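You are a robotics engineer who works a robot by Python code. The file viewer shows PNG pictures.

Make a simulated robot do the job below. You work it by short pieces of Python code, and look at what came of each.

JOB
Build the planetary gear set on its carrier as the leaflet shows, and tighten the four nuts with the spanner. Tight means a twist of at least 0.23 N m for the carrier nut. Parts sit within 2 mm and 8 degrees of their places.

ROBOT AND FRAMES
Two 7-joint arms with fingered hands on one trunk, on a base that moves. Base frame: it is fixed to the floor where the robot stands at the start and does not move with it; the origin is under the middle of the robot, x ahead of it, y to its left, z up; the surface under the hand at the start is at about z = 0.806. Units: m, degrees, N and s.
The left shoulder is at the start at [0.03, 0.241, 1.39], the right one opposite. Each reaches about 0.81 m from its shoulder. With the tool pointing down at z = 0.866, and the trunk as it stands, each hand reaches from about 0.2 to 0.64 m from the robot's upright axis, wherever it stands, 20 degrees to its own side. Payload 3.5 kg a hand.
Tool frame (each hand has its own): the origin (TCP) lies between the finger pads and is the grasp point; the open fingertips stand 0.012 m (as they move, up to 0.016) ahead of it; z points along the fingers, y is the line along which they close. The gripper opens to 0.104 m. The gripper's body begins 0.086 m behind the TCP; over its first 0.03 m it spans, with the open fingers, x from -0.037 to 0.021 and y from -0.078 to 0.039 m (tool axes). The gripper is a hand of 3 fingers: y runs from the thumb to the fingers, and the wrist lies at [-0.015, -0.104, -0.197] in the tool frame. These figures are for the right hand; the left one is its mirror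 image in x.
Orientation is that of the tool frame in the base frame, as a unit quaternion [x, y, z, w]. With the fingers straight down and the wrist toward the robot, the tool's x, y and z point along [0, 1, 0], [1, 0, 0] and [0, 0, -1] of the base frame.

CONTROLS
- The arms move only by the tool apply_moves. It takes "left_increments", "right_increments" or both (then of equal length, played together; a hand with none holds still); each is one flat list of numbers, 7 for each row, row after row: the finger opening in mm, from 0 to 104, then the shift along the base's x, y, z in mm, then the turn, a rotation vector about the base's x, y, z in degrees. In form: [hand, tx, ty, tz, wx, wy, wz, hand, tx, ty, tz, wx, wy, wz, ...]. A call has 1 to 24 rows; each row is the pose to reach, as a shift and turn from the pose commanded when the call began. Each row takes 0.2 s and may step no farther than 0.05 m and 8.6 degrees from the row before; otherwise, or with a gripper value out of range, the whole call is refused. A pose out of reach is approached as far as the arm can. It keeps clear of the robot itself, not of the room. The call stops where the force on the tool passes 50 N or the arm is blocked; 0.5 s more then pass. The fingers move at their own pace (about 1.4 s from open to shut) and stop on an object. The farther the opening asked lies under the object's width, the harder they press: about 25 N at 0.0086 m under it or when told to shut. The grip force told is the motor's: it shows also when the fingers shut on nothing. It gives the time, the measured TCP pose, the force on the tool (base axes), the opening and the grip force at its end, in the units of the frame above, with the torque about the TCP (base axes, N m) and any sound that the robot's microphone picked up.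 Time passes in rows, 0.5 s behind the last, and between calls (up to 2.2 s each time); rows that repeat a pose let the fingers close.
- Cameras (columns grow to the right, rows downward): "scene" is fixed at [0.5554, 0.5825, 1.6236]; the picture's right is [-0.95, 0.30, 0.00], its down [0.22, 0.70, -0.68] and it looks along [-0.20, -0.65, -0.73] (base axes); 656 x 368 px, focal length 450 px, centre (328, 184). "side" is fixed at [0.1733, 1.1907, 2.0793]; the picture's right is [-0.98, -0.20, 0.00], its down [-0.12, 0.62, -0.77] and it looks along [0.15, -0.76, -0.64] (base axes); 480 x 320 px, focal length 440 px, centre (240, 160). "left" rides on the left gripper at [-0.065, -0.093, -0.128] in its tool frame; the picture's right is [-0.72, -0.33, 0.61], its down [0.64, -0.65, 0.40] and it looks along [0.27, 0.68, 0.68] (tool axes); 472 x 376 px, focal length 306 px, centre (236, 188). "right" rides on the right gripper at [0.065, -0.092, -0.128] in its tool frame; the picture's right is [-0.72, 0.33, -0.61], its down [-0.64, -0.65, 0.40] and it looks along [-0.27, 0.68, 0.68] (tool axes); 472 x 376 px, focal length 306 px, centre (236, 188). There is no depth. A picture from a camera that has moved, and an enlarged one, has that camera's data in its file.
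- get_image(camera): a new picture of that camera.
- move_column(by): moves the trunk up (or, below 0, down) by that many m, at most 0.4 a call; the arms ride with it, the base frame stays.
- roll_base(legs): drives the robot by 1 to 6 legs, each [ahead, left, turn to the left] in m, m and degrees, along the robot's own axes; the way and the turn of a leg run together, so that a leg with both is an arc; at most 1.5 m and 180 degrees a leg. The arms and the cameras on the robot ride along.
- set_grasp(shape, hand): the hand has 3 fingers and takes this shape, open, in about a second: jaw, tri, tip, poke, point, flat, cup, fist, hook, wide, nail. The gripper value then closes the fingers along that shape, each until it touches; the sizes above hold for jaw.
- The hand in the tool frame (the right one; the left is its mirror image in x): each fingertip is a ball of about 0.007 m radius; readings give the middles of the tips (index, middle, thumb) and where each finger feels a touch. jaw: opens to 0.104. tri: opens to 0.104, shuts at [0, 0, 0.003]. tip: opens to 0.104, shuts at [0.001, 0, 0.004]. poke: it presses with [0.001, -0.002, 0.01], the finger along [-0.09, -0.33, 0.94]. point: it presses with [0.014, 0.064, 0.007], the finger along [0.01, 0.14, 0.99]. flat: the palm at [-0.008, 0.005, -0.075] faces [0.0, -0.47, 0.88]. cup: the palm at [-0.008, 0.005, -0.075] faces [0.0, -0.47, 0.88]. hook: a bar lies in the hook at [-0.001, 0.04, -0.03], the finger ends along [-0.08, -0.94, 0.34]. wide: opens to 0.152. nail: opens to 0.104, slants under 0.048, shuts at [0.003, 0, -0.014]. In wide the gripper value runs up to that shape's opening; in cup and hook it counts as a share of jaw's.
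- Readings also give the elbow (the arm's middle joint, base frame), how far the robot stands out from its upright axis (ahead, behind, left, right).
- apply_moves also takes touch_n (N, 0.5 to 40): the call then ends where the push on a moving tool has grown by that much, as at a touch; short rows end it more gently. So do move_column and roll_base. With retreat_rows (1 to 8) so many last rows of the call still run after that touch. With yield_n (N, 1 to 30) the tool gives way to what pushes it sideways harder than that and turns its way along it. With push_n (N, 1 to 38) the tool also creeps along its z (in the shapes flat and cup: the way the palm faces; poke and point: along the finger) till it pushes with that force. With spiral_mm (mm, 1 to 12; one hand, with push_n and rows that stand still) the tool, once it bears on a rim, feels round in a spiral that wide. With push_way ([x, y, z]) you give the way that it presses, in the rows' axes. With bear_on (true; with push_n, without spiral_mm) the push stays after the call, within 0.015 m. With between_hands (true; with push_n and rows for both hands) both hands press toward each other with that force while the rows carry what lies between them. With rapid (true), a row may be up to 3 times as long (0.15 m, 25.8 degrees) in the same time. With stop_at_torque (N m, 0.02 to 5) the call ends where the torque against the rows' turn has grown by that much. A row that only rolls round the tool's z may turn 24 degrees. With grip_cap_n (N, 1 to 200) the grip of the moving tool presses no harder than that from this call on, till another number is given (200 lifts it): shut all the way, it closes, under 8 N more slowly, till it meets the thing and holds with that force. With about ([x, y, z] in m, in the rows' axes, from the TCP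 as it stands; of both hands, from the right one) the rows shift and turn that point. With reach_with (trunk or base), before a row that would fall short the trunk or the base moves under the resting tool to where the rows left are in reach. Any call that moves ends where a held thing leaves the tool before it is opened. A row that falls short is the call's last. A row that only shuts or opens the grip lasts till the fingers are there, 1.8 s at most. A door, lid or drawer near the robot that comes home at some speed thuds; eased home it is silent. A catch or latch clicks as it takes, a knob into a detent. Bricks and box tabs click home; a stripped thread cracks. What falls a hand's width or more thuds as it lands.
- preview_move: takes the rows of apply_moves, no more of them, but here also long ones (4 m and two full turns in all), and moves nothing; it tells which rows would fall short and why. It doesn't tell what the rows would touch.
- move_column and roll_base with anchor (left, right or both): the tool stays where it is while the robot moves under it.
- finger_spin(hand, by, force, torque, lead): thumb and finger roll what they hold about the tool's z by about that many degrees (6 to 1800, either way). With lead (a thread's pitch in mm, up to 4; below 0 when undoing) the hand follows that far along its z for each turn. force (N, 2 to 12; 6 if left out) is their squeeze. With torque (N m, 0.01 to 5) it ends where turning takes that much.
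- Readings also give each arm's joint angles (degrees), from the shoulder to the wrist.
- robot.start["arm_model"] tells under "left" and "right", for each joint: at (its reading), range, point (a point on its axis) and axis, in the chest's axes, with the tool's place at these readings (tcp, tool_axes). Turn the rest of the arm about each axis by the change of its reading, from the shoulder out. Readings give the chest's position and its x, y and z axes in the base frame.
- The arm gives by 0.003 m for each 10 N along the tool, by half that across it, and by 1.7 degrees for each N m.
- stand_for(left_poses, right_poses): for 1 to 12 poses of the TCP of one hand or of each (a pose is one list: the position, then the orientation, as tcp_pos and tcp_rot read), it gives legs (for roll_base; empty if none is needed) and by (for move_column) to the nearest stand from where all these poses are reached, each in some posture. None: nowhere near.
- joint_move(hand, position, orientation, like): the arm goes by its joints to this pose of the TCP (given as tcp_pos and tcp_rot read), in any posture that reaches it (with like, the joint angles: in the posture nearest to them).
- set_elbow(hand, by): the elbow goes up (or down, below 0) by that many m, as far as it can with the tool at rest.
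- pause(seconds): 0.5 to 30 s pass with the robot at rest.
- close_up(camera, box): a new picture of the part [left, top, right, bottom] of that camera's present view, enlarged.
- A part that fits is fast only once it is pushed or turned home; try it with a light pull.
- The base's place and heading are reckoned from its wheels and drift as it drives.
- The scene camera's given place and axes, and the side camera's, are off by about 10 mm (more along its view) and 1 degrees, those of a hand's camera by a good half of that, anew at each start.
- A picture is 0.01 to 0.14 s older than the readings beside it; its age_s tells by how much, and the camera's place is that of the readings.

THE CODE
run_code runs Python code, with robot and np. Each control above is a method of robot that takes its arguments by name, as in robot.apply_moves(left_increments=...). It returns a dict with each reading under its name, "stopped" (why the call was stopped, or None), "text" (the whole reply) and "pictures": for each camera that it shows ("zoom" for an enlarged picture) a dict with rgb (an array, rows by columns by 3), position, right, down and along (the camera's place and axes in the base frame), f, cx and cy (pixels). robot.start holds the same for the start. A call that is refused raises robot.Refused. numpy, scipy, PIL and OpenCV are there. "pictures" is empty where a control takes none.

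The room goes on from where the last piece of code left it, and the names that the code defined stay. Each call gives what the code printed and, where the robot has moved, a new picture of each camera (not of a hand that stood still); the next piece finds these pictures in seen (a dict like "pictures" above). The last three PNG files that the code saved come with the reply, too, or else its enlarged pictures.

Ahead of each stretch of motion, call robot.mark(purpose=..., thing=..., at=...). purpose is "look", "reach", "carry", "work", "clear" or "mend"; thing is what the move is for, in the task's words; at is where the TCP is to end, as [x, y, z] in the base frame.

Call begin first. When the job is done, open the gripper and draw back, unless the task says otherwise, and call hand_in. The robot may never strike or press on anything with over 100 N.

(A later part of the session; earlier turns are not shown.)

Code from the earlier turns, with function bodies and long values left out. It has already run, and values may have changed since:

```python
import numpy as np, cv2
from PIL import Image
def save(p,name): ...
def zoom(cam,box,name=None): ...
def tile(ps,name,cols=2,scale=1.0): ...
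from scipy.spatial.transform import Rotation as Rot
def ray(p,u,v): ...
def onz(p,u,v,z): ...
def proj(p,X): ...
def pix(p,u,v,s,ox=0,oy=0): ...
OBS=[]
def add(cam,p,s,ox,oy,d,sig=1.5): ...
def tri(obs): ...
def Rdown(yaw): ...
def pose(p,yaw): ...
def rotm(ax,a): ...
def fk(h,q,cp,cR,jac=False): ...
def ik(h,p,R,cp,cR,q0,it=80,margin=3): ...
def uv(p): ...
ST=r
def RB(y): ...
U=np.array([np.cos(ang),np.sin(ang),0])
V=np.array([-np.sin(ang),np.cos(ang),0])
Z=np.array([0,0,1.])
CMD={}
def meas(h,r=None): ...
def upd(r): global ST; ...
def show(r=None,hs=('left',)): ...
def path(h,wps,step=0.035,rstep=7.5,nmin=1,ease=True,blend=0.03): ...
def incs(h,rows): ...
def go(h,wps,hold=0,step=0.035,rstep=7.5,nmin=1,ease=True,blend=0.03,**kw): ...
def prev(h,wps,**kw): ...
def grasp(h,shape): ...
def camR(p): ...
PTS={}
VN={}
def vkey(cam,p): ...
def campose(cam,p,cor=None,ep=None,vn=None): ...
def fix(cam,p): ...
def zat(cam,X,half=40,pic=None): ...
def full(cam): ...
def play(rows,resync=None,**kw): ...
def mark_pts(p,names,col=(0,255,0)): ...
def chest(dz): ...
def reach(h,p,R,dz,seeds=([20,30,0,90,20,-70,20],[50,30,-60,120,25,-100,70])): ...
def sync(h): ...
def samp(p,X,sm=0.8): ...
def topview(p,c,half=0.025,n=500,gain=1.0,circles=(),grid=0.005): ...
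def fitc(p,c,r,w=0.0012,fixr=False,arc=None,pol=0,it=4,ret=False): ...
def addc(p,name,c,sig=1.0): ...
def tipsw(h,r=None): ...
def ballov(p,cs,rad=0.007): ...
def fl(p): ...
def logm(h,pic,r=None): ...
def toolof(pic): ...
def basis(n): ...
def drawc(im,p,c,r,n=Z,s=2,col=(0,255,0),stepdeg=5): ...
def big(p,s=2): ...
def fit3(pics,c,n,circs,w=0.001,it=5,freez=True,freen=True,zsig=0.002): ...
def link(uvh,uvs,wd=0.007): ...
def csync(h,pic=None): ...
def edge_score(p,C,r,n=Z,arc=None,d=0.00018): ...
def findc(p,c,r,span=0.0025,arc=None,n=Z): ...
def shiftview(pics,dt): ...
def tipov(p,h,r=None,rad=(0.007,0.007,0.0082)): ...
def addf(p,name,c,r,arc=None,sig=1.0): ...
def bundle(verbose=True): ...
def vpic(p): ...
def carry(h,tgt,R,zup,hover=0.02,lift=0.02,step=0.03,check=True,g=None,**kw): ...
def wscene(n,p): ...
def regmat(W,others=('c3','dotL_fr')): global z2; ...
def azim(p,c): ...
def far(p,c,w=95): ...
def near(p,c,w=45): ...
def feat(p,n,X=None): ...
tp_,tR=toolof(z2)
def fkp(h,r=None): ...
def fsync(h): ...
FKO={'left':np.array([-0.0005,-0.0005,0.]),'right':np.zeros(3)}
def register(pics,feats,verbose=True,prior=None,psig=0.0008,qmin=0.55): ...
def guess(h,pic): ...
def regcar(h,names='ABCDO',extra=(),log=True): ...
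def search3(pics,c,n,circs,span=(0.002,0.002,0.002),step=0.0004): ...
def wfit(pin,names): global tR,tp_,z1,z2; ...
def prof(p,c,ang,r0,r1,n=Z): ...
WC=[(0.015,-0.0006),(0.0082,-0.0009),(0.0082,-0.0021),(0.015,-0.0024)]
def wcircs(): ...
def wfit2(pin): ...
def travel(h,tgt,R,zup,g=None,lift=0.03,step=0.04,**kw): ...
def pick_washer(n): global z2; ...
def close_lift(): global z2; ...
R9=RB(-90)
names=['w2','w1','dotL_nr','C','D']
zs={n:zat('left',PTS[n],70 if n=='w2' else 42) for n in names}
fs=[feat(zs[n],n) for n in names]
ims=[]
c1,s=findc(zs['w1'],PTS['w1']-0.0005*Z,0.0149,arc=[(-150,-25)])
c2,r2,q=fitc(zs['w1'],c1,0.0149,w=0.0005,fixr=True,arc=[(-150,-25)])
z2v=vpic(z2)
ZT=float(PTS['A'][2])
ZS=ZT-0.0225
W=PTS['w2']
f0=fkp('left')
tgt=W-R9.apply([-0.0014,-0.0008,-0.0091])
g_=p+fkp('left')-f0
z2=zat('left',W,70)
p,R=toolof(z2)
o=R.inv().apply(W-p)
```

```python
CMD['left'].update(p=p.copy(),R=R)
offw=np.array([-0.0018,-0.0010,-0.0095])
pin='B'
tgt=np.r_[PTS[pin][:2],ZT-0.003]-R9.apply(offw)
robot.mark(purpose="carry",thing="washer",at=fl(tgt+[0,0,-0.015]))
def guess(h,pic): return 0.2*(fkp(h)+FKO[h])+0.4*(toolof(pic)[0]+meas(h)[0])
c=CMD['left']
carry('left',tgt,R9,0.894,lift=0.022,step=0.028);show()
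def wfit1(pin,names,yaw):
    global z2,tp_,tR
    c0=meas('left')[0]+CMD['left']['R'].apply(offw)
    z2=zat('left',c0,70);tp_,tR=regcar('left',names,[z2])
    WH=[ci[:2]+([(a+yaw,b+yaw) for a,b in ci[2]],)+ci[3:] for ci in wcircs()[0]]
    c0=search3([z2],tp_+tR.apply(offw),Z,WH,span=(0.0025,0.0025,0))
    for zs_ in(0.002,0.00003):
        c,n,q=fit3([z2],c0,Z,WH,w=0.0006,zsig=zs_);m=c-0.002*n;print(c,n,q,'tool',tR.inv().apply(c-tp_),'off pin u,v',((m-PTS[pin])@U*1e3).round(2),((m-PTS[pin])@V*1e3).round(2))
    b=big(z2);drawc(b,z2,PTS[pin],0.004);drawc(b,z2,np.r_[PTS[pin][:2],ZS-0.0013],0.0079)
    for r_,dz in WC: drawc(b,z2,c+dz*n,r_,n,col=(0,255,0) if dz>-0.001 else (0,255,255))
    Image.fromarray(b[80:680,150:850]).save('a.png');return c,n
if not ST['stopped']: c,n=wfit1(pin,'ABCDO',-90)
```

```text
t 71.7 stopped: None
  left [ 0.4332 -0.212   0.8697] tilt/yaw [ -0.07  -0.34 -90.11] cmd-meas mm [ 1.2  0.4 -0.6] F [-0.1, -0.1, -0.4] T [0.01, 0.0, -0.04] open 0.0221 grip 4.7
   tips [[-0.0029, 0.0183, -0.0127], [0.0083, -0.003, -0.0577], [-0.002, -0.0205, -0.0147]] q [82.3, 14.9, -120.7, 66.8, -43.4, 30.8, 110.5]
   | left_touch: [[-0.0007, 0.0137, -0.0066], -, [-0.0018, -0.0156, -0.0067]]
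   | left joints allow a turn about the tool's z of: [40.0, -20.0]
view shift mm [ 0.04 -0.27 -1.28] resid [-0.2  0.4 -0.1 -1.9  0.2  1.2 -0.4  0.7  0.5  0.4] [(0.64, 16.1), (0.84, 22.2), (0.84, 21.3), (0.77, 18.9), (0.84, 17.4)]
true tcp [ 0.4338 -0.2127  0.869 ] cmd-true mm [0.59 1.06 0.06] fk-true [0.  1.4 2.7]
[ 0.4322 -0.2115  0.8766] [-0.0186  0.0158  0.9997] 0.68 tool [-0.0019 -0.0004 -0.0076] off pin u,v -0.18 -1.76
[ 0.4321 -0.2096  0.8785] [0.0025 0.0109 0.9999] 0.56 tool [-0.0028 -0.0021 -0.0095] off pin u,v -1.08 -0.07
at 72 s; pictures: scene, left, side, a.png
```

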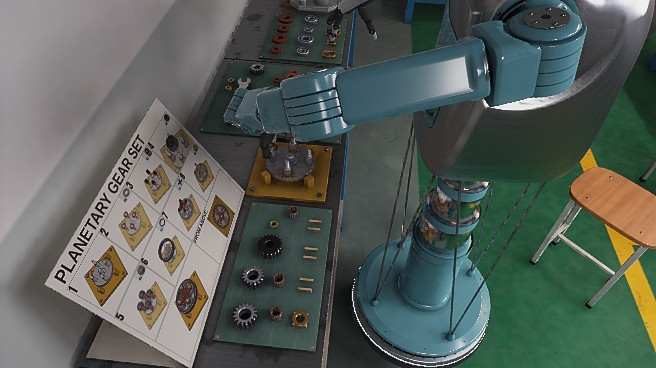

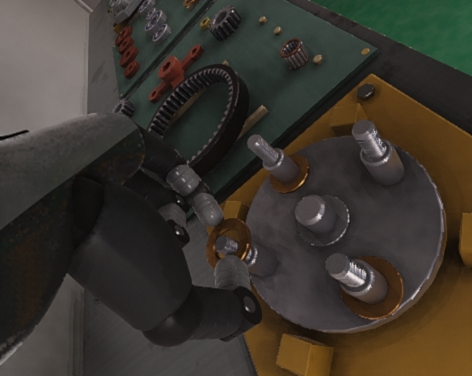

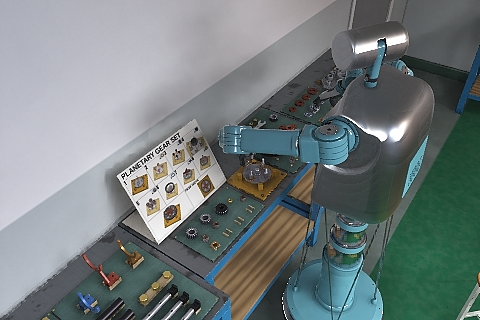

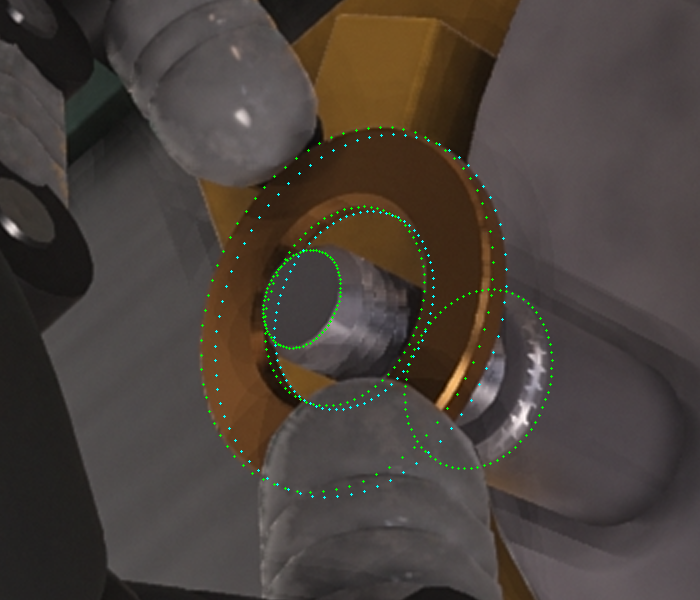

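```python
z1=zat('scene',c,55)
a=big(z1,4);drawc(a,z1,PTS[pin],0.004,s=4)
for r_,dz in(WC[3],WC[0],WC[1]): drawc(a,z1,c+dz*n,r_,n,s=4)
tile([a[440:1040,960:1660],np.clip(big(z1,4)[440:1040,960:1660]*1.7,0,255).astype(np.uint8)],'a.png')
```

```text
at 72 s; pictures: a.png
```

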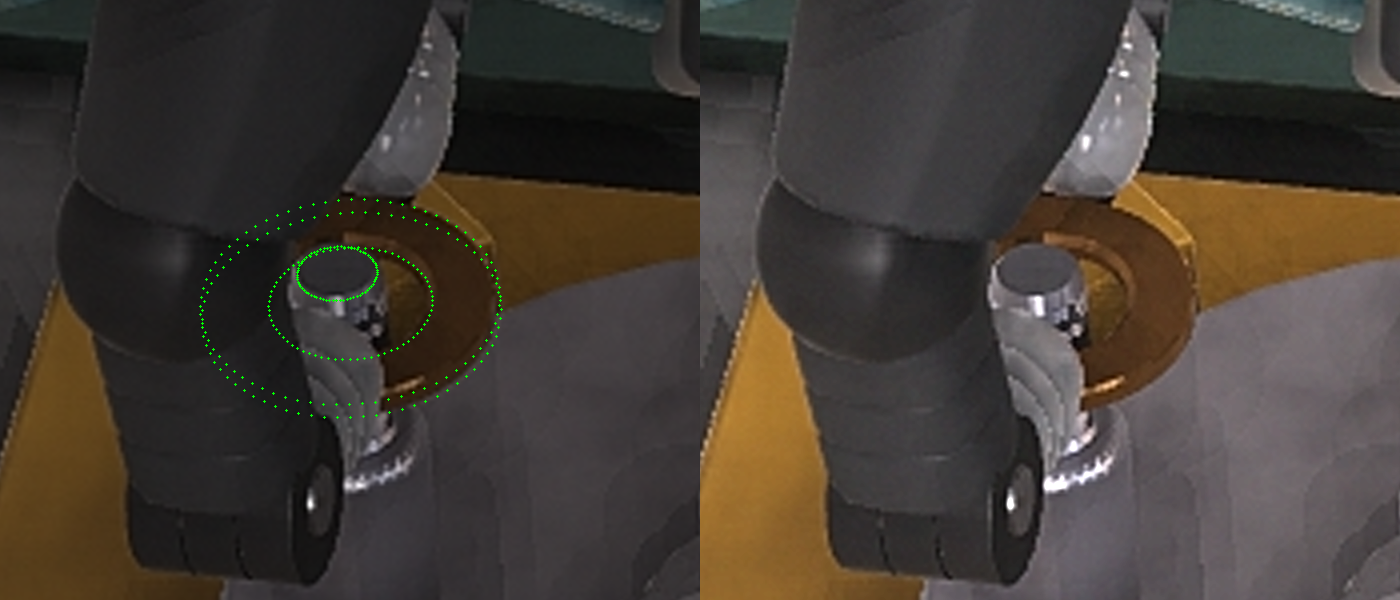

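```python
def wjoint(pin,yaw,c0):
    global z1
    z1=zat('scene',c0,55)
    WH=[ci[:2]+([(a+yaw,b+yaw) for a,b in ci[2]],)+ci[3:] for ci in wcircs()[0]]
    WS=[WC[0]+([(185,265)],0,1),WC[3]+([(115,180)],0,1)]
    c0=search3([z2,z1],c0,Z,WH+WS,span=(0.0012,0.0012,0.0012),step=0.0003)
    c,n,q=fit3([z2,z1],c0,Z,WH+WS+WS,w=0.0005,zsig=0.002);m=c-0.002*n;print('joint',c,n,q,'tool',tR.inv().apply(c-tp_),'off pin u,v',((m-PTS[pin])@U*1e3).round(2),((m-PTS[pin])@V*1e3).round(2))
    a=big(z1,4);drawc(a,z1,PTS[pin],0.004,s=4)
    for r_,dz in(WC[3],WC[0]): drawc(a,z1,c+dz*n,r_,n,s=4)
    b=big(z2);drawc(b,z2,PTS[pin],0.004)
    for r_,dz in WC: drawc(b,z2,c+dz*n,r_,n,col=(0,255,0) if dz>-0.001 else (0,255,255))
    tile([a[440:1040,960:1660],b[80:680,150:850]],'a.png');return c,n
c,n=wjoint(pin,-90,c+[0,-0.001,-0.001])
m=c-0.002*n
d=np.r_[PTS[pin][:2]-m[:2],(ZS+0.001+0.003)-c[2]];print(d)
if np.linalg.norm(d[:2])<0.002:
    CMD['left'].update(p=tp_.copy(),R=tR);offw=tR.inv().apply(c-tp_)
    go('left',[(tp_+d*[1,1,0.4],None,None),(tp_+d,None,None)],step=0.006,blend=0.003,hold=1);show()
    c,n=wfit1(pin,'ABCDO',-90);c,n=wjoint(pin,-90,c)
```

```text
joint [ 0.4321 -0.2106  0.8777] [-0.0079 -0.0106  0.9999] 0.46 tool [-0.0024 -0.0012 -0.0087] off pin u,v -0.68 -0.95
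[ 0.001   0.0006 -0.0147]
t 72.9 stopped: None
  left [ 0.4349 -0.2102  0.8545] tilt/yaw [ -0.05  -0.22 -90.11] cmd-meas mm [-0.1 -1.9 -0.1] F [0.3, -0.3, -0.1] T [-0.01, -0.03, 0.02] open 0.0221 grip 4.7
   tips [[-0.0029, 0.0183, -0.0127], [0.0083, -0.003, -0.0577], [-0.002, -0.0205, -0.0147]] q [79.9, 14.3, -119.9, 64.1, -43.2, 31.1, 108.4]
   | left_touch: [[-0.0009, 0.015, -0.0072], -, [-0.0006, -0.0165, -0.0073]]
   | left joints allow a turn about the tool's z of: [30.0, -20.0]
view shift mm [-0.42 -0.96 -0.91] resid [ 0.4  0.4 -0.1 -0.3  0.2  0.6 -0.4 -0.2  0.1  0.2] [(0.62, 18.1), (0.93, 22.5), (0.87, 21.4), (0.7, 18.5), (0.78, 17.4)]
true tcp [ 0.4346 -0.211   0.8545] cmd-true mm [ 0.25 -1.09 -0.1 ] fk-true [0.  0.8 3.2]
[ 0.433  -0.2083  0.8635] [0.0052 0.0183 0.9998] 0.66 tool [-0.0025 -0.0018 -0.0091] off pin u,v -0.78 1.43
[ 0.433  -0.2087  0.8632] [-0.0005  0.0188  0.9998] 0.67 tool [-0.0023 -0.0015 -0.0087] off pin u,v -0.61 1.12
joint [ 0.4331 -0.2085  0.8633] [0.0066 0.0256 0.9996] 0.44 tool [-0.0024 -0.0016 -0.0088] off pin u,v -0.66 1.24
at 73 s; pictures: scene, left, side, a.png
```

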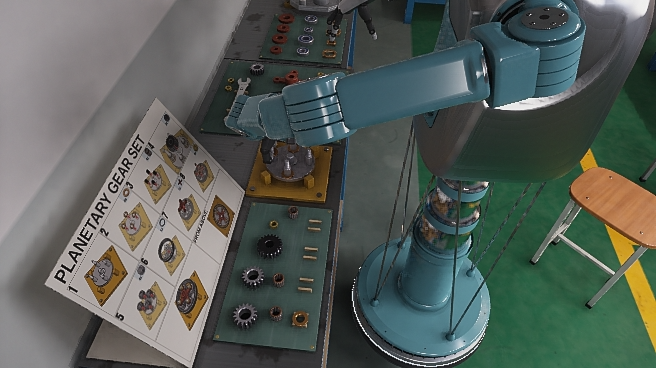

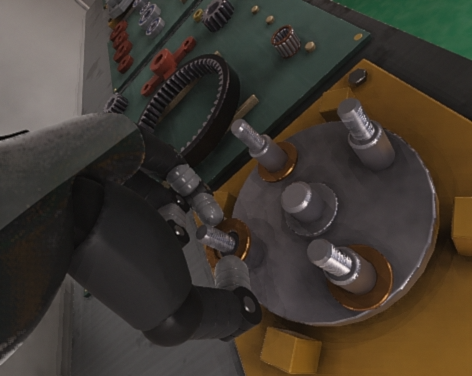

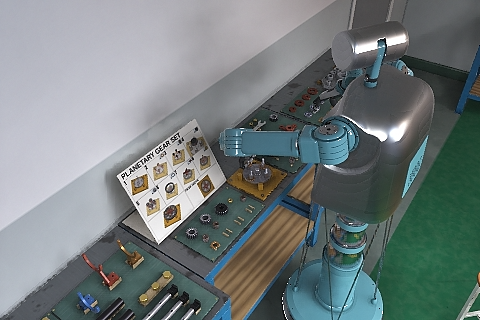

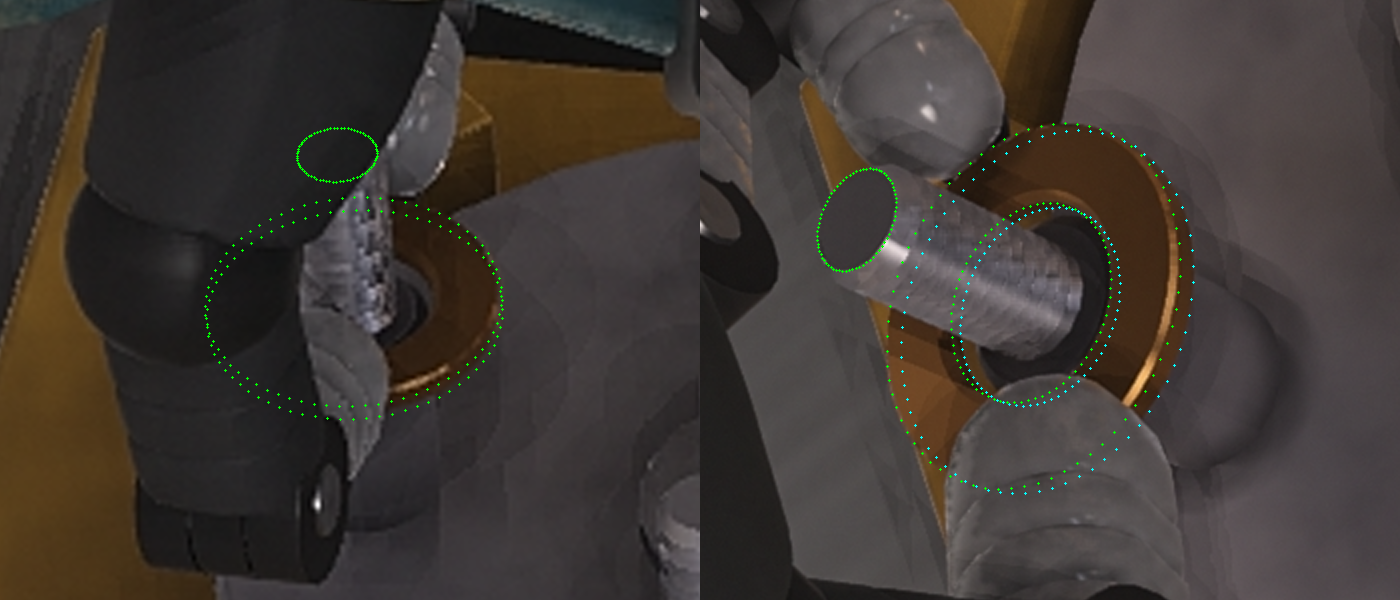

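```python
def nudge(h,d):
    go(h,[(CMD[h]['p']+d,None,None)],nmin=1,hold=1)
def off_pin(c,n,pin):
    m=c-0.002*n;return np.r_[PTS[pin][:2]-m[:2],0]
CMD['left'].update(p=tp_.copy(),R=tR);offw=tR.inv().apply(c-tp_)
nudge('left',off_pin(c,n,pin)*0.85)
c,n=wfit1(pin,'ABCDO',-90);c,n=wjoint(pin,-90,c)
def release_washer():
    CMD['left'].update(p=tp_.copy(),R=tR)
    robot.mark(purpose="clear",thing="washer",at=fl(tp_+[0,0,0.035]))
    go('left',[(None,None,40)]);show()
    z1=zat('scene',PTS[pin]-[0,0,0.03],55);z2=zat('left',PTS[pin]-[0,0,0.03],70)
    tile([big(z1,3)[300:850,650:1350],big(z2)[100:650,150:850]],'b.png')
if np.linalg.norm(off_pin(c,n,pin))<0.00065: release_washer()
```

```text
view shift mm [-0.21 -0.02 -1.  ] resid [ 0.4  0.2 -0.1 -0.5  0.2  0.6 -0.4  0.2  0.2  0.2] [(0.71, 17.9), (0.93, 22.7), (0.82, 21.2), (0.72, 18.2), (0.73, 16.9)]
true tcp [ 0.4354 -0.2125  0.8546] cmd-true mm [-0.76  0.28 -0.1 ] fk-true [-0.6  1.1  2.9]
[ 0.4339 -0.2108  0.8627] [-0.019   0.0178  0.9997] 0.62 tool [-0.0021 -0.0009 -0.0082] off pin u,v 1.01 -0.43
[ 0.4338 -0.2101  0.8634] [-0.0092  0.013   0.9999] 0.65 tool [-0.0024 -0.0015 -0.0088] off pin u,v 0.66 0.14
joint [ 0.4338 -0.2103  0.8632] [-0.0132  0.0124  0.9998] 0.43 tool [-0.0024 -0.0013 -0.0087] off pin u,v 0.74 -0.02
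at 73 s; pictures: scene, side, a.png
```

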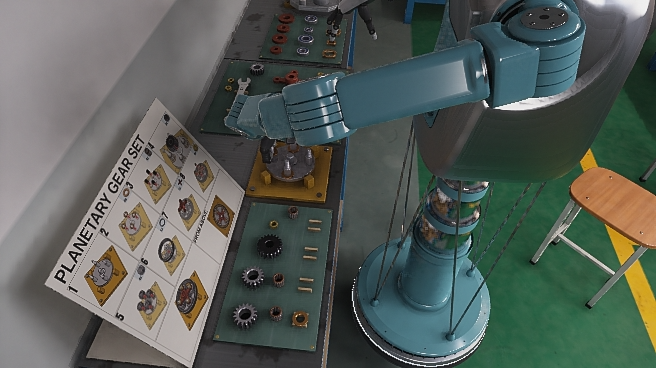

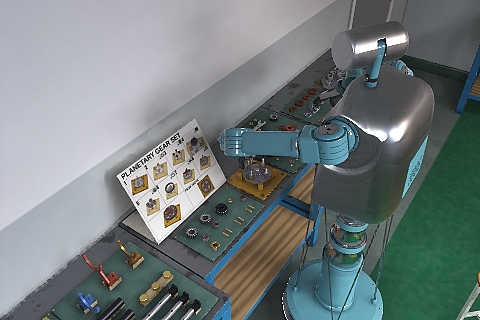

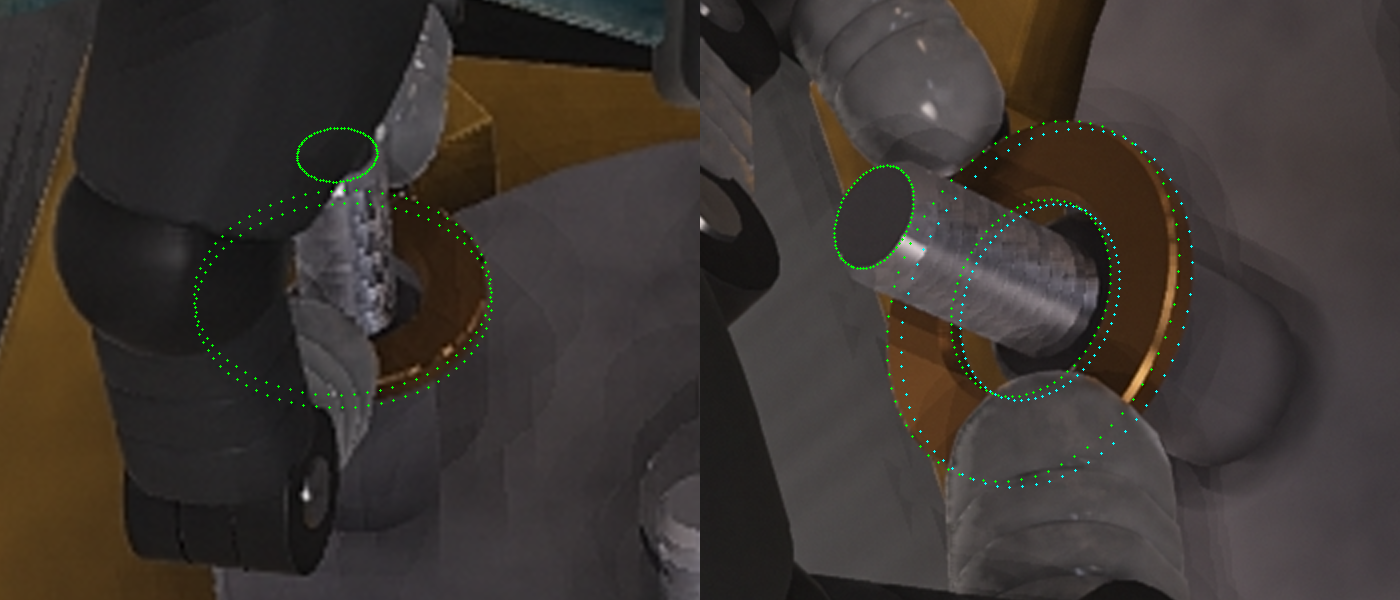

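```python
release_washer()
```

```text
t 74.8 stopped: None
  left [ 0.4362 -0.2124  0.8551] tilt/yaw [  0.06  -0.25 -90.11] cmd-meas mm [-0.8 -0.1 -0.5] F [-0.5, -0.5, 0.1] T [0.0, 0.0, 0.01] open 0.0403 grip 0.1
   tips [[-0.0008, 0.0274, -0.0141], [0.0087, -0.0039, -0.0481], [-0.0025, -0.0279, -0.0152]] q [79.8, 14.0, -119.8, 63.6, -43.1, 31.4, 108.3]
   | left_mean force: [0.03, 0.1, -0.24]
   | right_mean force: [-0.07, -0.03, 0.23]
   | left joints allow a turn about the tool's z of: [30.0, -20.0]
at 75 s; pictures: scene, left, side, b.png
```

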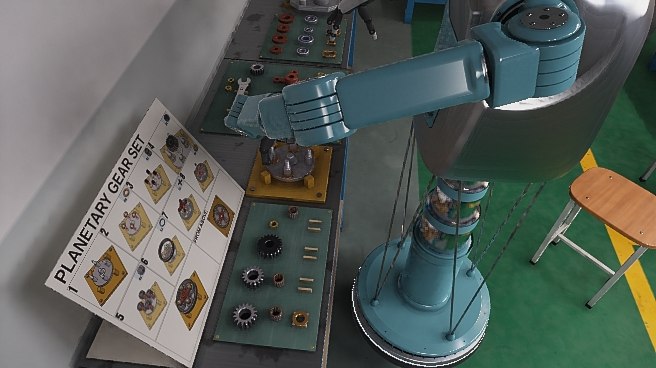

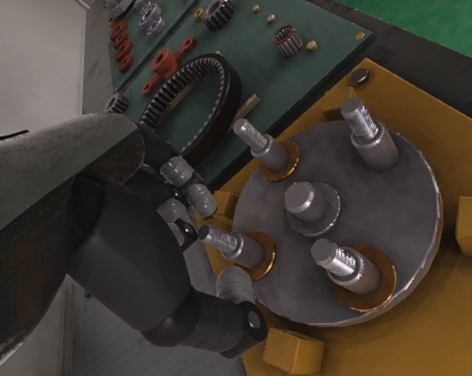

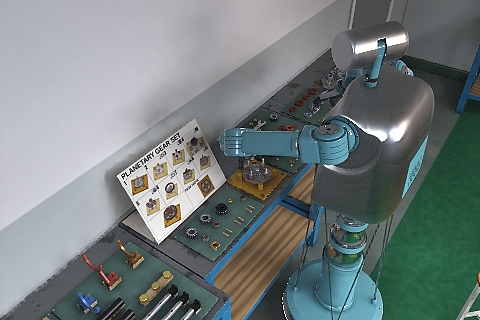

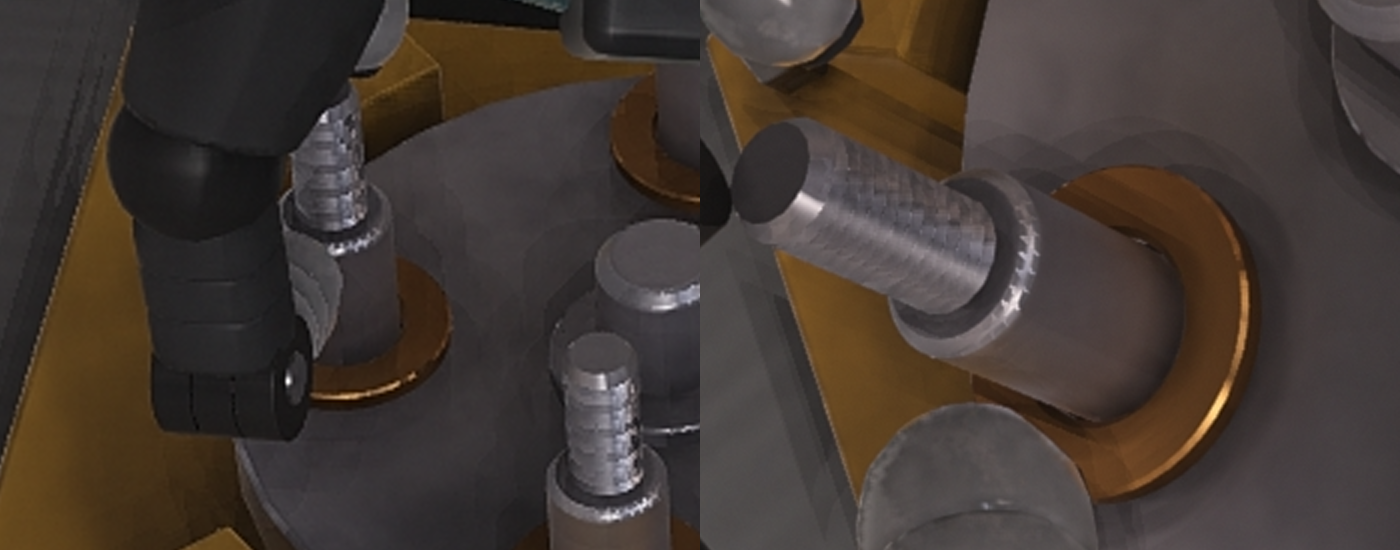

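```python
W=PTS['w1'];tgt=W-R9.apply([-0.0016,-0.0008,-0.0091])
robot.mark(purpose="reach",thing="washer",at=fl(tgt))
travel('left',tgt+[0,0,0.009],R9,0.889,g=40,lift=0.035,hold=1);show()
names=['w1','dotL_nr','dotL_nl']
zs={n:zat('left',PTS[n],70 if n=='w1' else 42) for n in names};z2=zs['w1'];logm('left',z2)
g_=guess('left',z2)
register(list(zs.values()),[feat(zs[n],n) for n in names],prior=g_,psig=0.0008);p,R=toolof(z2);print('guess',g_,'true',p,'fk',fkp('left'),'washer in tool',R.inv().apply(W-p))
b=big(z2);drawc(b,z2,W-0.0006*Z,0.015);a=big(zs['dotL_nl']);drawc(a,zs['dotL_nl'],PTS['dotL_nl'],0.00315);tile([b[80:680,150:850],a[80:680,150:850]],'a.png')
```

```text
t 78.0 stopped: None
  left [0.4798 0.2014 0.8173] tilt/yaw [ -0.34   0.07 -89.53] cmd-meas mm [ 0.5 -1.  -0.6] F [0.4, 0.4, -0.2] T [0.02, 0.02, 0.02] open 0.0405 grip 0.1
   tips [[-0.0008, 0.0274, -0.0141], [0.0084, -0.0037, -0.0477], [-0.0025, -0.0279, -0.0152]] q [67.3, 64.5, -113.7, 68.1, -32.2, 52.2, 57.8]
   | left joints allow a turn about the tool's z of: [220.0, -240.0]
  skip [ 0.343 -0.036  0.806] 0.48 12.8
view shift mm [-0.28 -0.5  -1.31] resid [ 0.2 -0.3 -0.4  1. ] [(0.8, 22.5), (1.0, 25.0)]
guess [0.4803 0.2013 0.8178] true [0.48   0.2008 0.8165] fk [0.4806 0.2011 0.8201] washer in tool [-0.0012 -0.0006 -0.0003]
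at 78 s; pictures: scene, left, side, a.png
```

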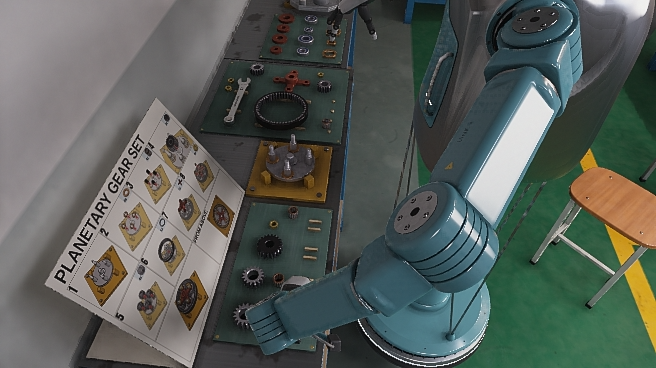

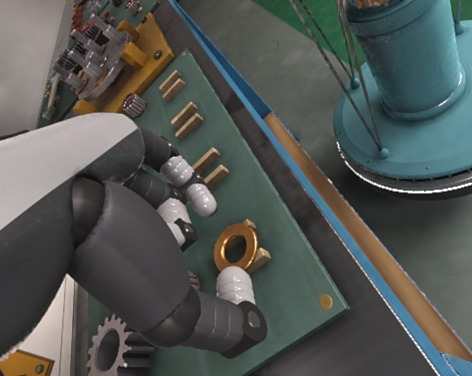

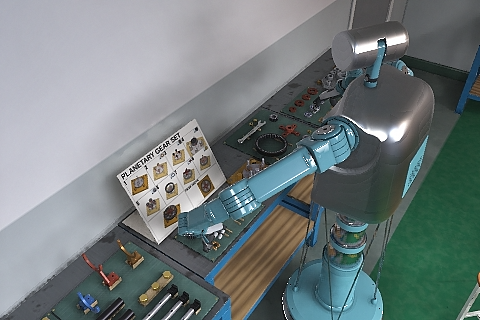

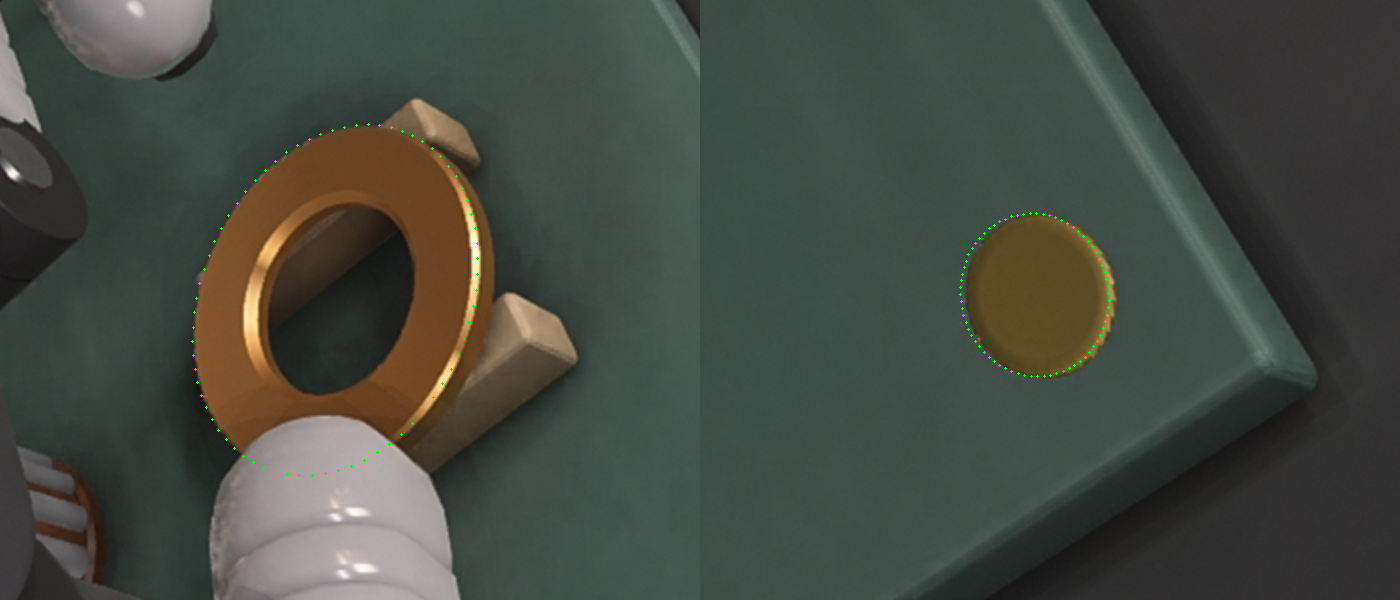

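```python
CMD['left'].update(p=p.copy(),R=R)
go('left',[(tgt,R9,40)],step=0.005,touch_n=3)
names=['w1','dotL_nl']
zs={n:zat('left',PTS[n],70 if n=='w1' else 42) for n in names};z2=zs['w1'];logm('left',z2)
register(list(zs.values()),[feat(zs[n],n) for n in names],prior=0.5*tgt+0.5*guess('left',z2),psig=0.0008);p,R=toolof(z2)
o=R.inv().apply(W-p);print('washer in tool',o,ST['stopped'])
if not ST['stopped'] and abs(o[0]+0.0016)<0.001 and abs(o[1]+0.0008)<0.0016 and -0.0103<o[2]<-0.008:
    close_lift()
    if not ST['stopped'] and ST['left_opening']>0.02:
        CMD['left'].update(p=p.copy(),R=R)
        offw=np.array([-0.0022,-0.0012,-0.0088]);pin='C'
        tgt=np.r_[PTS[pin][:2],ZT-0.008]-R9.apply(offw)
        robot.mark(purpose="carry",thing="washer",at=fl(tgt+[0,0,-0.010]))
        carry('left',tgt,R9,0.894,lift=0.022,step=0.03);show()
        if not ST['stopped']: c,n=wfit1(pin,['C','dotR_nl'],-90);c,n=wjoint(pin,-90,c)
```

```text
view shift mm [ 0.09 -0.84 -0.15] resid [ 0.3 -0.1 -0.7  0.5] [(0.92, 24.2), (1.0, 25.0)]
washer in tool [-0.0018 -0.0014 -0.0089] None
t 80.6 stopped: None
  left [0.4789 0.2004 0.8085] tilt/yaw [  0.14   0.09 -90.11] cmd-meas mm [ 1.4  0.  -0.8] F [0.8, 0.1, 2.0] T [-0.02, 0.0, 0.0] open 0.0224 grip 4.8
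   tips [[-0.003, 0.0179, -0.0127], [0.0086, -0.0039, -0.0514], [-0.0029, -0.0217, -0.0138]] q [65.7, 63.4, -113.2, 66.6, -31.4, 51.8, 56.1]
   | left_mean force: [-0.04, -0.11, 0.39]
   | left_touch: [[-0.0028, 0.0143, -0.0076], -, [-0.0032, -0.0159, -0.0067]]
   | right_mean force: [-0.07, -0.05, 0.0]
   | left joints allow a turn about the tool's z of: [220.0, -250.0]
t 84.6 stopped: None
  left [ 0.3524 -0.1747  0.8661] tilt/yaw [  0.14   0.09 -90.11] cmd-meas mm [-0.  -0.8 -1.3] F [-0.3, 1.4, 0.5] T [0.01, -0.01, -0.01] open 0.0227 grip 4.9
   tips [[-0.0023, 0.019, -0.013], [0.0083, -0.0034, -0.0565], [-0.0017, -0.0211, -0.0157]] q [89.0, 18.4, -132.4, 92.1, -64.3, 12.2, 137.7]
   | left_touch: [[-0.0024, 0.0143, -0.007], -, [-0.0032, -0.0155, -0.0076]]
   | left joints allow a turn about the tool's z of: [290.0, 0.0]
view shift mm [-0.92  0.4  -0.8 ] resid [ 0.1  0.  -0.1 -0.4] [(0.82, 21.9), (0.81, 19.9)]
true tcp [ 0.3525 -0.1749  0.8657] cmd-true mm [-0.11 -0.63 -0.96] fk-true [ 0.4  0.6 -0.1]
[ 0.3499 -0.1745  0.8724] [-0.049   0.0167  0.9987] 0.7 tool [-0.0026  0.0007 -0.0067] off pin u,v -0.43 -1.29
[ 0.3497 -0.1723  0.8745] [-0.0122  0.0118  0.9999] 0.53 tool [-0.0036 -0.0012 -0.0088] off pin u,v -1.53 0.58
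joint [ 0.3499 -0.173   0.8736] [0.011  0.0407 0.9991] 0.43 tool [-0.0031 -0.0006 -0.0079] off pin u,v -1.09 -0.05
at 85 s; pictures: scene, left, side, a.png
```

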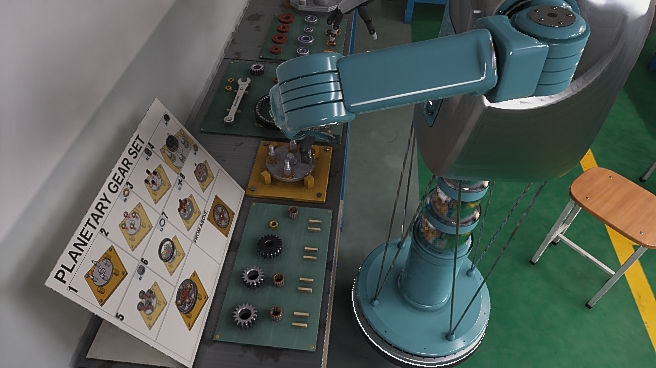

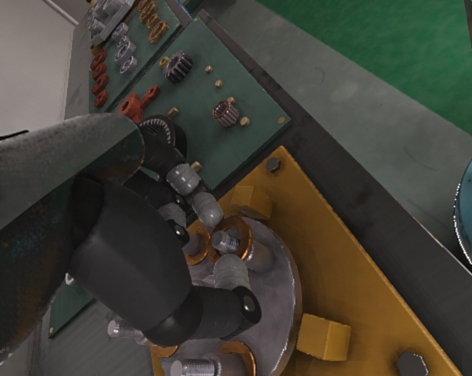

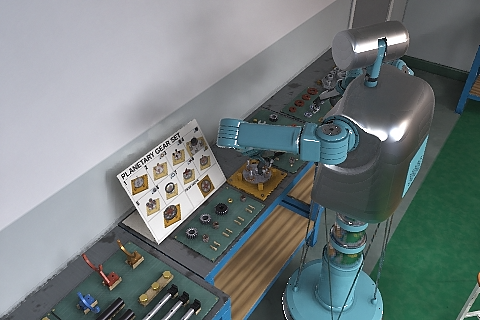

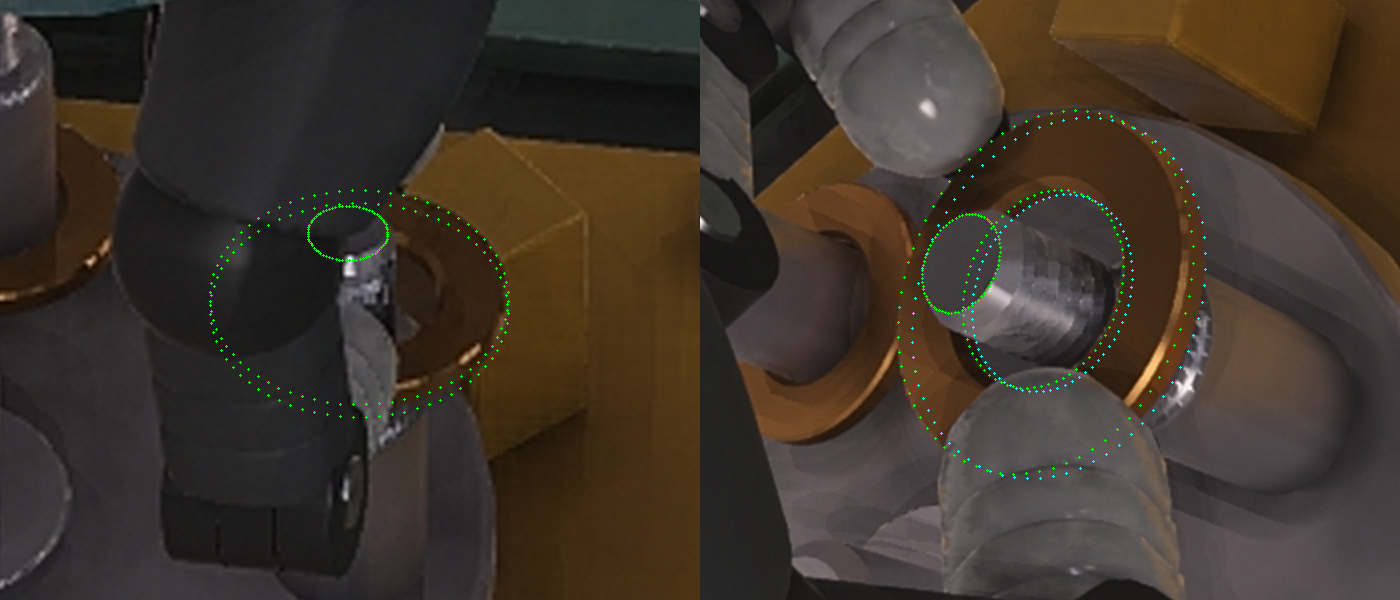

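```python
m=c-0.002*n
d=np.r_[PTS[pin][:2]-m[:2],(ZS+0.001+0.003)-c[2]]-0.0002*U+0.0002*V;print(d)
CMD['left'].update(p=tp_.copy(),R=tR);offw=tR.inv().apply(c-tp_)
go('left',[(tp_+d*[1,1,0.4],None,None),(tp_+d,None,None)],step=0.006,blend=0.003,hold=1);show()
c,n=wfit1(pin,['C','dotR_nl'],-90);c,n=wjoint(pin,-90,c)
if np.linalg.norm(off_pin(c,n,pin))<0.0008 and c[2]>ZS+0.002: release_washer()
```

```text
[ 0.0009 -0.0001 -0.0105]
t 85.7 stopped: None
  left [ 0.3534 -0.1751  0.8542] tilt/yaw [  0.14   0.09 -90.11] cmd-meas mm [0.  0.1 1. ] F [0.3, -0.1, -0.9] T [-0.01, 0.01, 0.01] open 0.0227 grip 4.8
   tips [[-0.0023, 0.019, -0.013], [0.0083, -0.0034, -0.0565], [-0.0017, -0.0211, -0.0157]] q [86.9, 18.3, -131.7, 90.3, -64.3, 12.4, 136.1]
   | left_touch: [[-0.0027, 0.0137, -0.0067], -, [-0.0038, -0.0158, -0.0066]]
   | left joints allow a turn about the tool's z of: [290.0, 0.0]
view shift mm [-0.11 -0.22  0.42] resid [-0.  -0.2  0.1  1.6] [(0.9, 23.8), (0.89, 20.2)]
true tcp [ 0.3531 -0.1751  0.8552] cmd-true mm [ 0.35  0.1  -0.01] fk-true [ 0.2  0.9 -0.3]
[ 0.3503 -0.1735  0.8631] [-0.0208  0.0191  0.9996] 0.63 tool [-0.0031 -0.0003 -0.0079] off pin u,v -0.46 -0.26
[ 0.3503 -0.1735  0.8631] [-0.0218  0.017   0.9996] 0.62 tool [-0.0031 -0.0003 -0.0079] off pin u,v -0.45 -0.27
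joint [ 0.3503 -0.1736  0.8631] [-0.0218  0.0167  0.9996] 0.44 tool [-0.0031 -0.0003 -0.0079] off pin u,v -0.46 -0.3
t 87.1 stopped: None
  left [ 0.3532 -0.175   0.8542] tilt/yaw [  0.14   0.09 -90.11] cmd-meas mm [-0.1 -0.1  1. ] F [0.0, 0.6, 0.6] T [-0.01, -0.01, -0.01] open 0.0412 grip 0.1
   tips [[-0.0011, 0.0269, -0.0136], [0.0092, -0.0028, -0.0476], [0.0001, -0.0292, -0.0157]] q [87.0, 18.3, -131.8, 90.4, -64.3, 12.3, 136.2]
   | left_mean force: [0.07, 0.11, 0.03]
   | right_mean force: [0.23, -0.07, -0.01]
   | left joints allow a turn about the tool's z of: [290.0, 0.0]
at 87 s; pictures: scene, left, side, a.png, b.png
```

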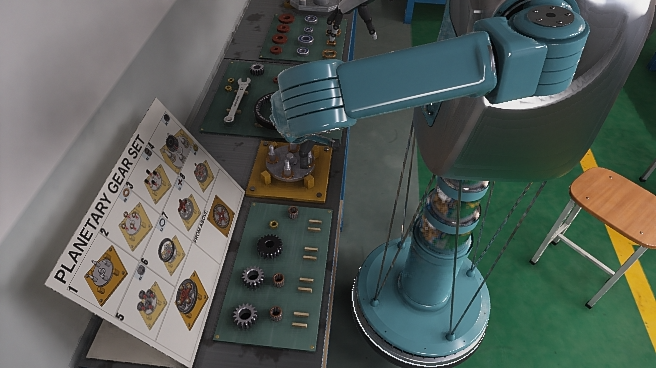

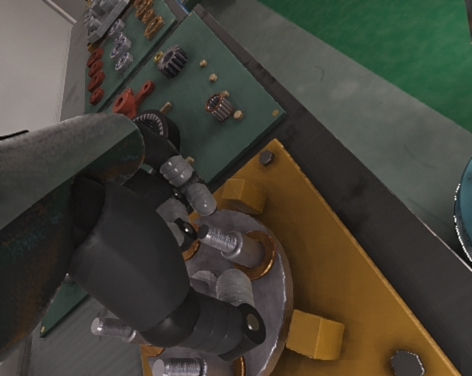

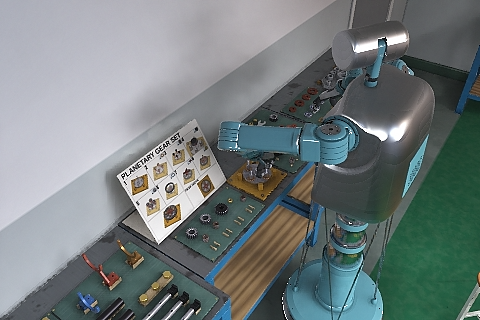

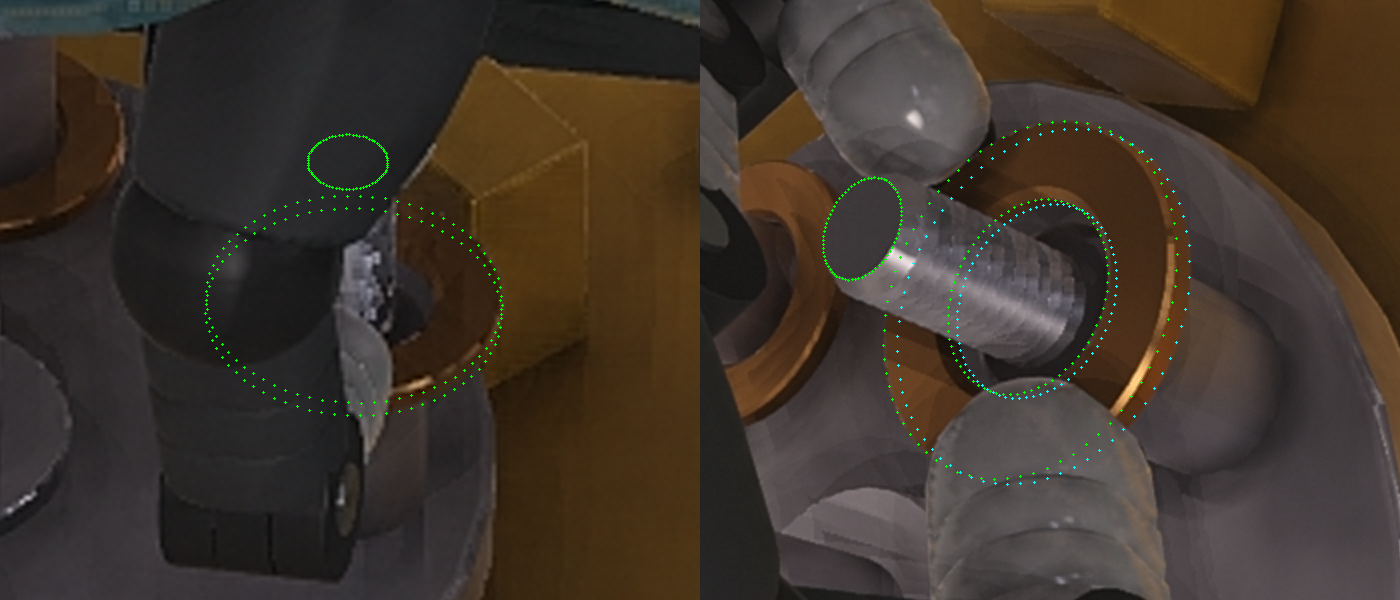

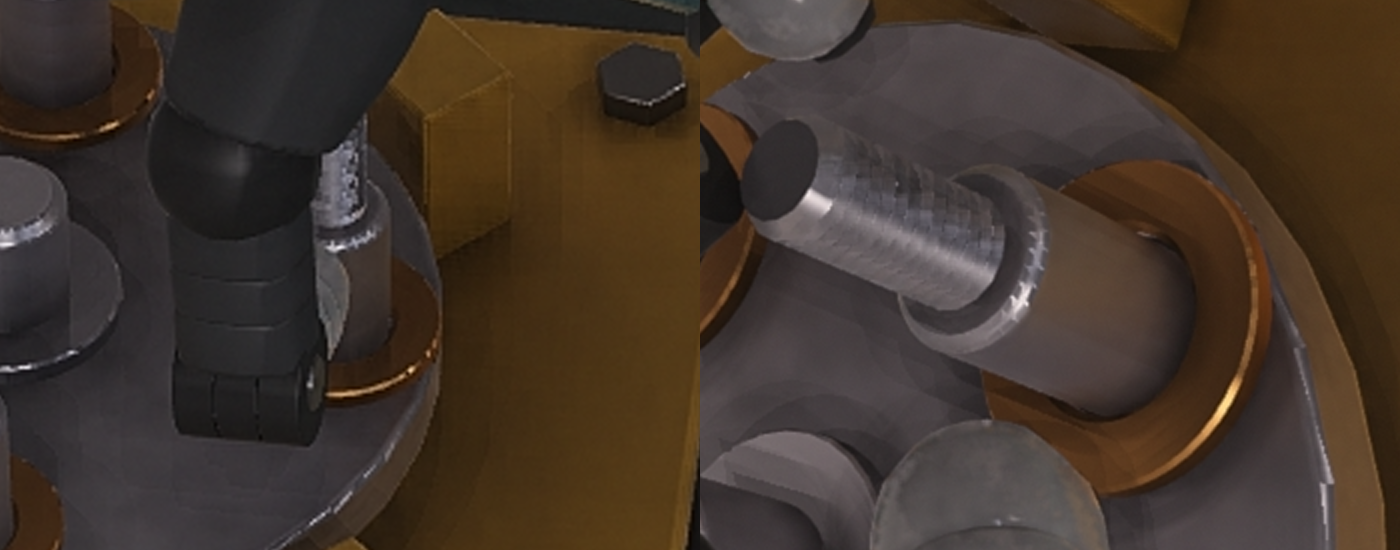

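```python
def Rt(yaw,tilt):  # tilt: fingers' side up, degrees
    return RB(yaw)*Rot.from_euler('x',-tilt,degrees=True)
RC=Rt(-90,3.3);print(RC.apply([[0,0.0156,0.0041],[0,-0.019,0.0021]]))
def cscene(n,p,span=0.003):
    X=PTS[n];cs=[(0.0111,-0.0005,far(p,X,80),0),(0.0083,-0.0007,near(p,X,50),0)]
    c0=search3([p],X,Z,cs,span=(span,span,0),step=0.0002);c,nn,q=fit3([p],c0,Z,cs,freez=False,freen=False,w=0.0005);return c,q
ims=[]
for n in('c1','c2','c3'):
    p=zat('scene',PTS[n],55);c,q=cscene(n,p);print(n,(c-PTS[n])*1e3,q);a=big(p,4);drawc(a,p,c-0.0005*Z,0.0111,s=4);ims.append(a[530:930,1110:1510])
    if n=='c2':
        OBS[:]=[o for o in OBS if o[4]!='c2'];PTS['c2']=c
tile(ims,'b.png',cols=3)
offc=np.array([0,0.0015,-0.0040])   # cage top centre in the tool frame
X=PTS['c2'];tgt=X-RC.apply(offc)
robot.mark(purpose="reach",thing="needle cage",at=fl(tgt))
travel('left',tgt+[0,0,0.04],RC,0.889,g=50,lift=0.012)
grasp('left','tri')
go('left',[(tgt+[0,0,0.02],RC,36)],nmin=5,hold=1);show()
def cfit_hand(h,X,n0=Z,free=False,half=60,others=()):
    z=zat(h,X,half);return z
z2=zat('left',X,70);logm('left',z2);g_=guess('left',z2)
register([z2],[feat(z2,'c2')],prior=g_);p,R=toolof(z2);print('guess',g_,'true',p,'cage in tool',R.inv().apply(X-p))
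b=tipov(z2,'left');drawc(b,z2,X-0.0005*Z,0.0111);Image.fromarray(b).save('a.png')
```

```text
[[-0.0064 -0.0145 -0.0032]
 [ 0.0076  0.0172 -0.0032]]
c1 [0.4024 0.4653 0.    ] 0.61
c2 [ 1.5541 -1.1197  0.    ] 0.58
c3 [ 0.135  -0.2399  0.    ] 0.56
t 92.4 stopped: None
  left [0.4993 0.1115 0.8421] tilt/yaw [ -1.14  -3.16 -89.97] cmd-meas mm [-0.2 -0.2 -1.1] F [0.4, 0.2, 0.0] T [-0.02, 0.05, 0.0] open 0.0395 grip 3.2
   tips [[-0.0086, 0.0232, 0.0028], [0.0092, 0.0264, 0.003], [0.0002, -0.0268, 0.0032]] q [67.5, 57.9, -105.9, 69.4, -37.8, 52.1, 69.0]
   | left joints allow a turn about the tool's z of: [230.0, -220.0]
view shift mm [-0.33 -0.04 -0.01] resid [0.1 0. ] [(0.88, 19.7)]
guess [0.4994 0.112  0.8408] true [0.4991 0.112  0.8408] cage in tool [0.0003 0.001  0.0157]
at 92 s; pictures: scene, left, side, b.png, a.png
```

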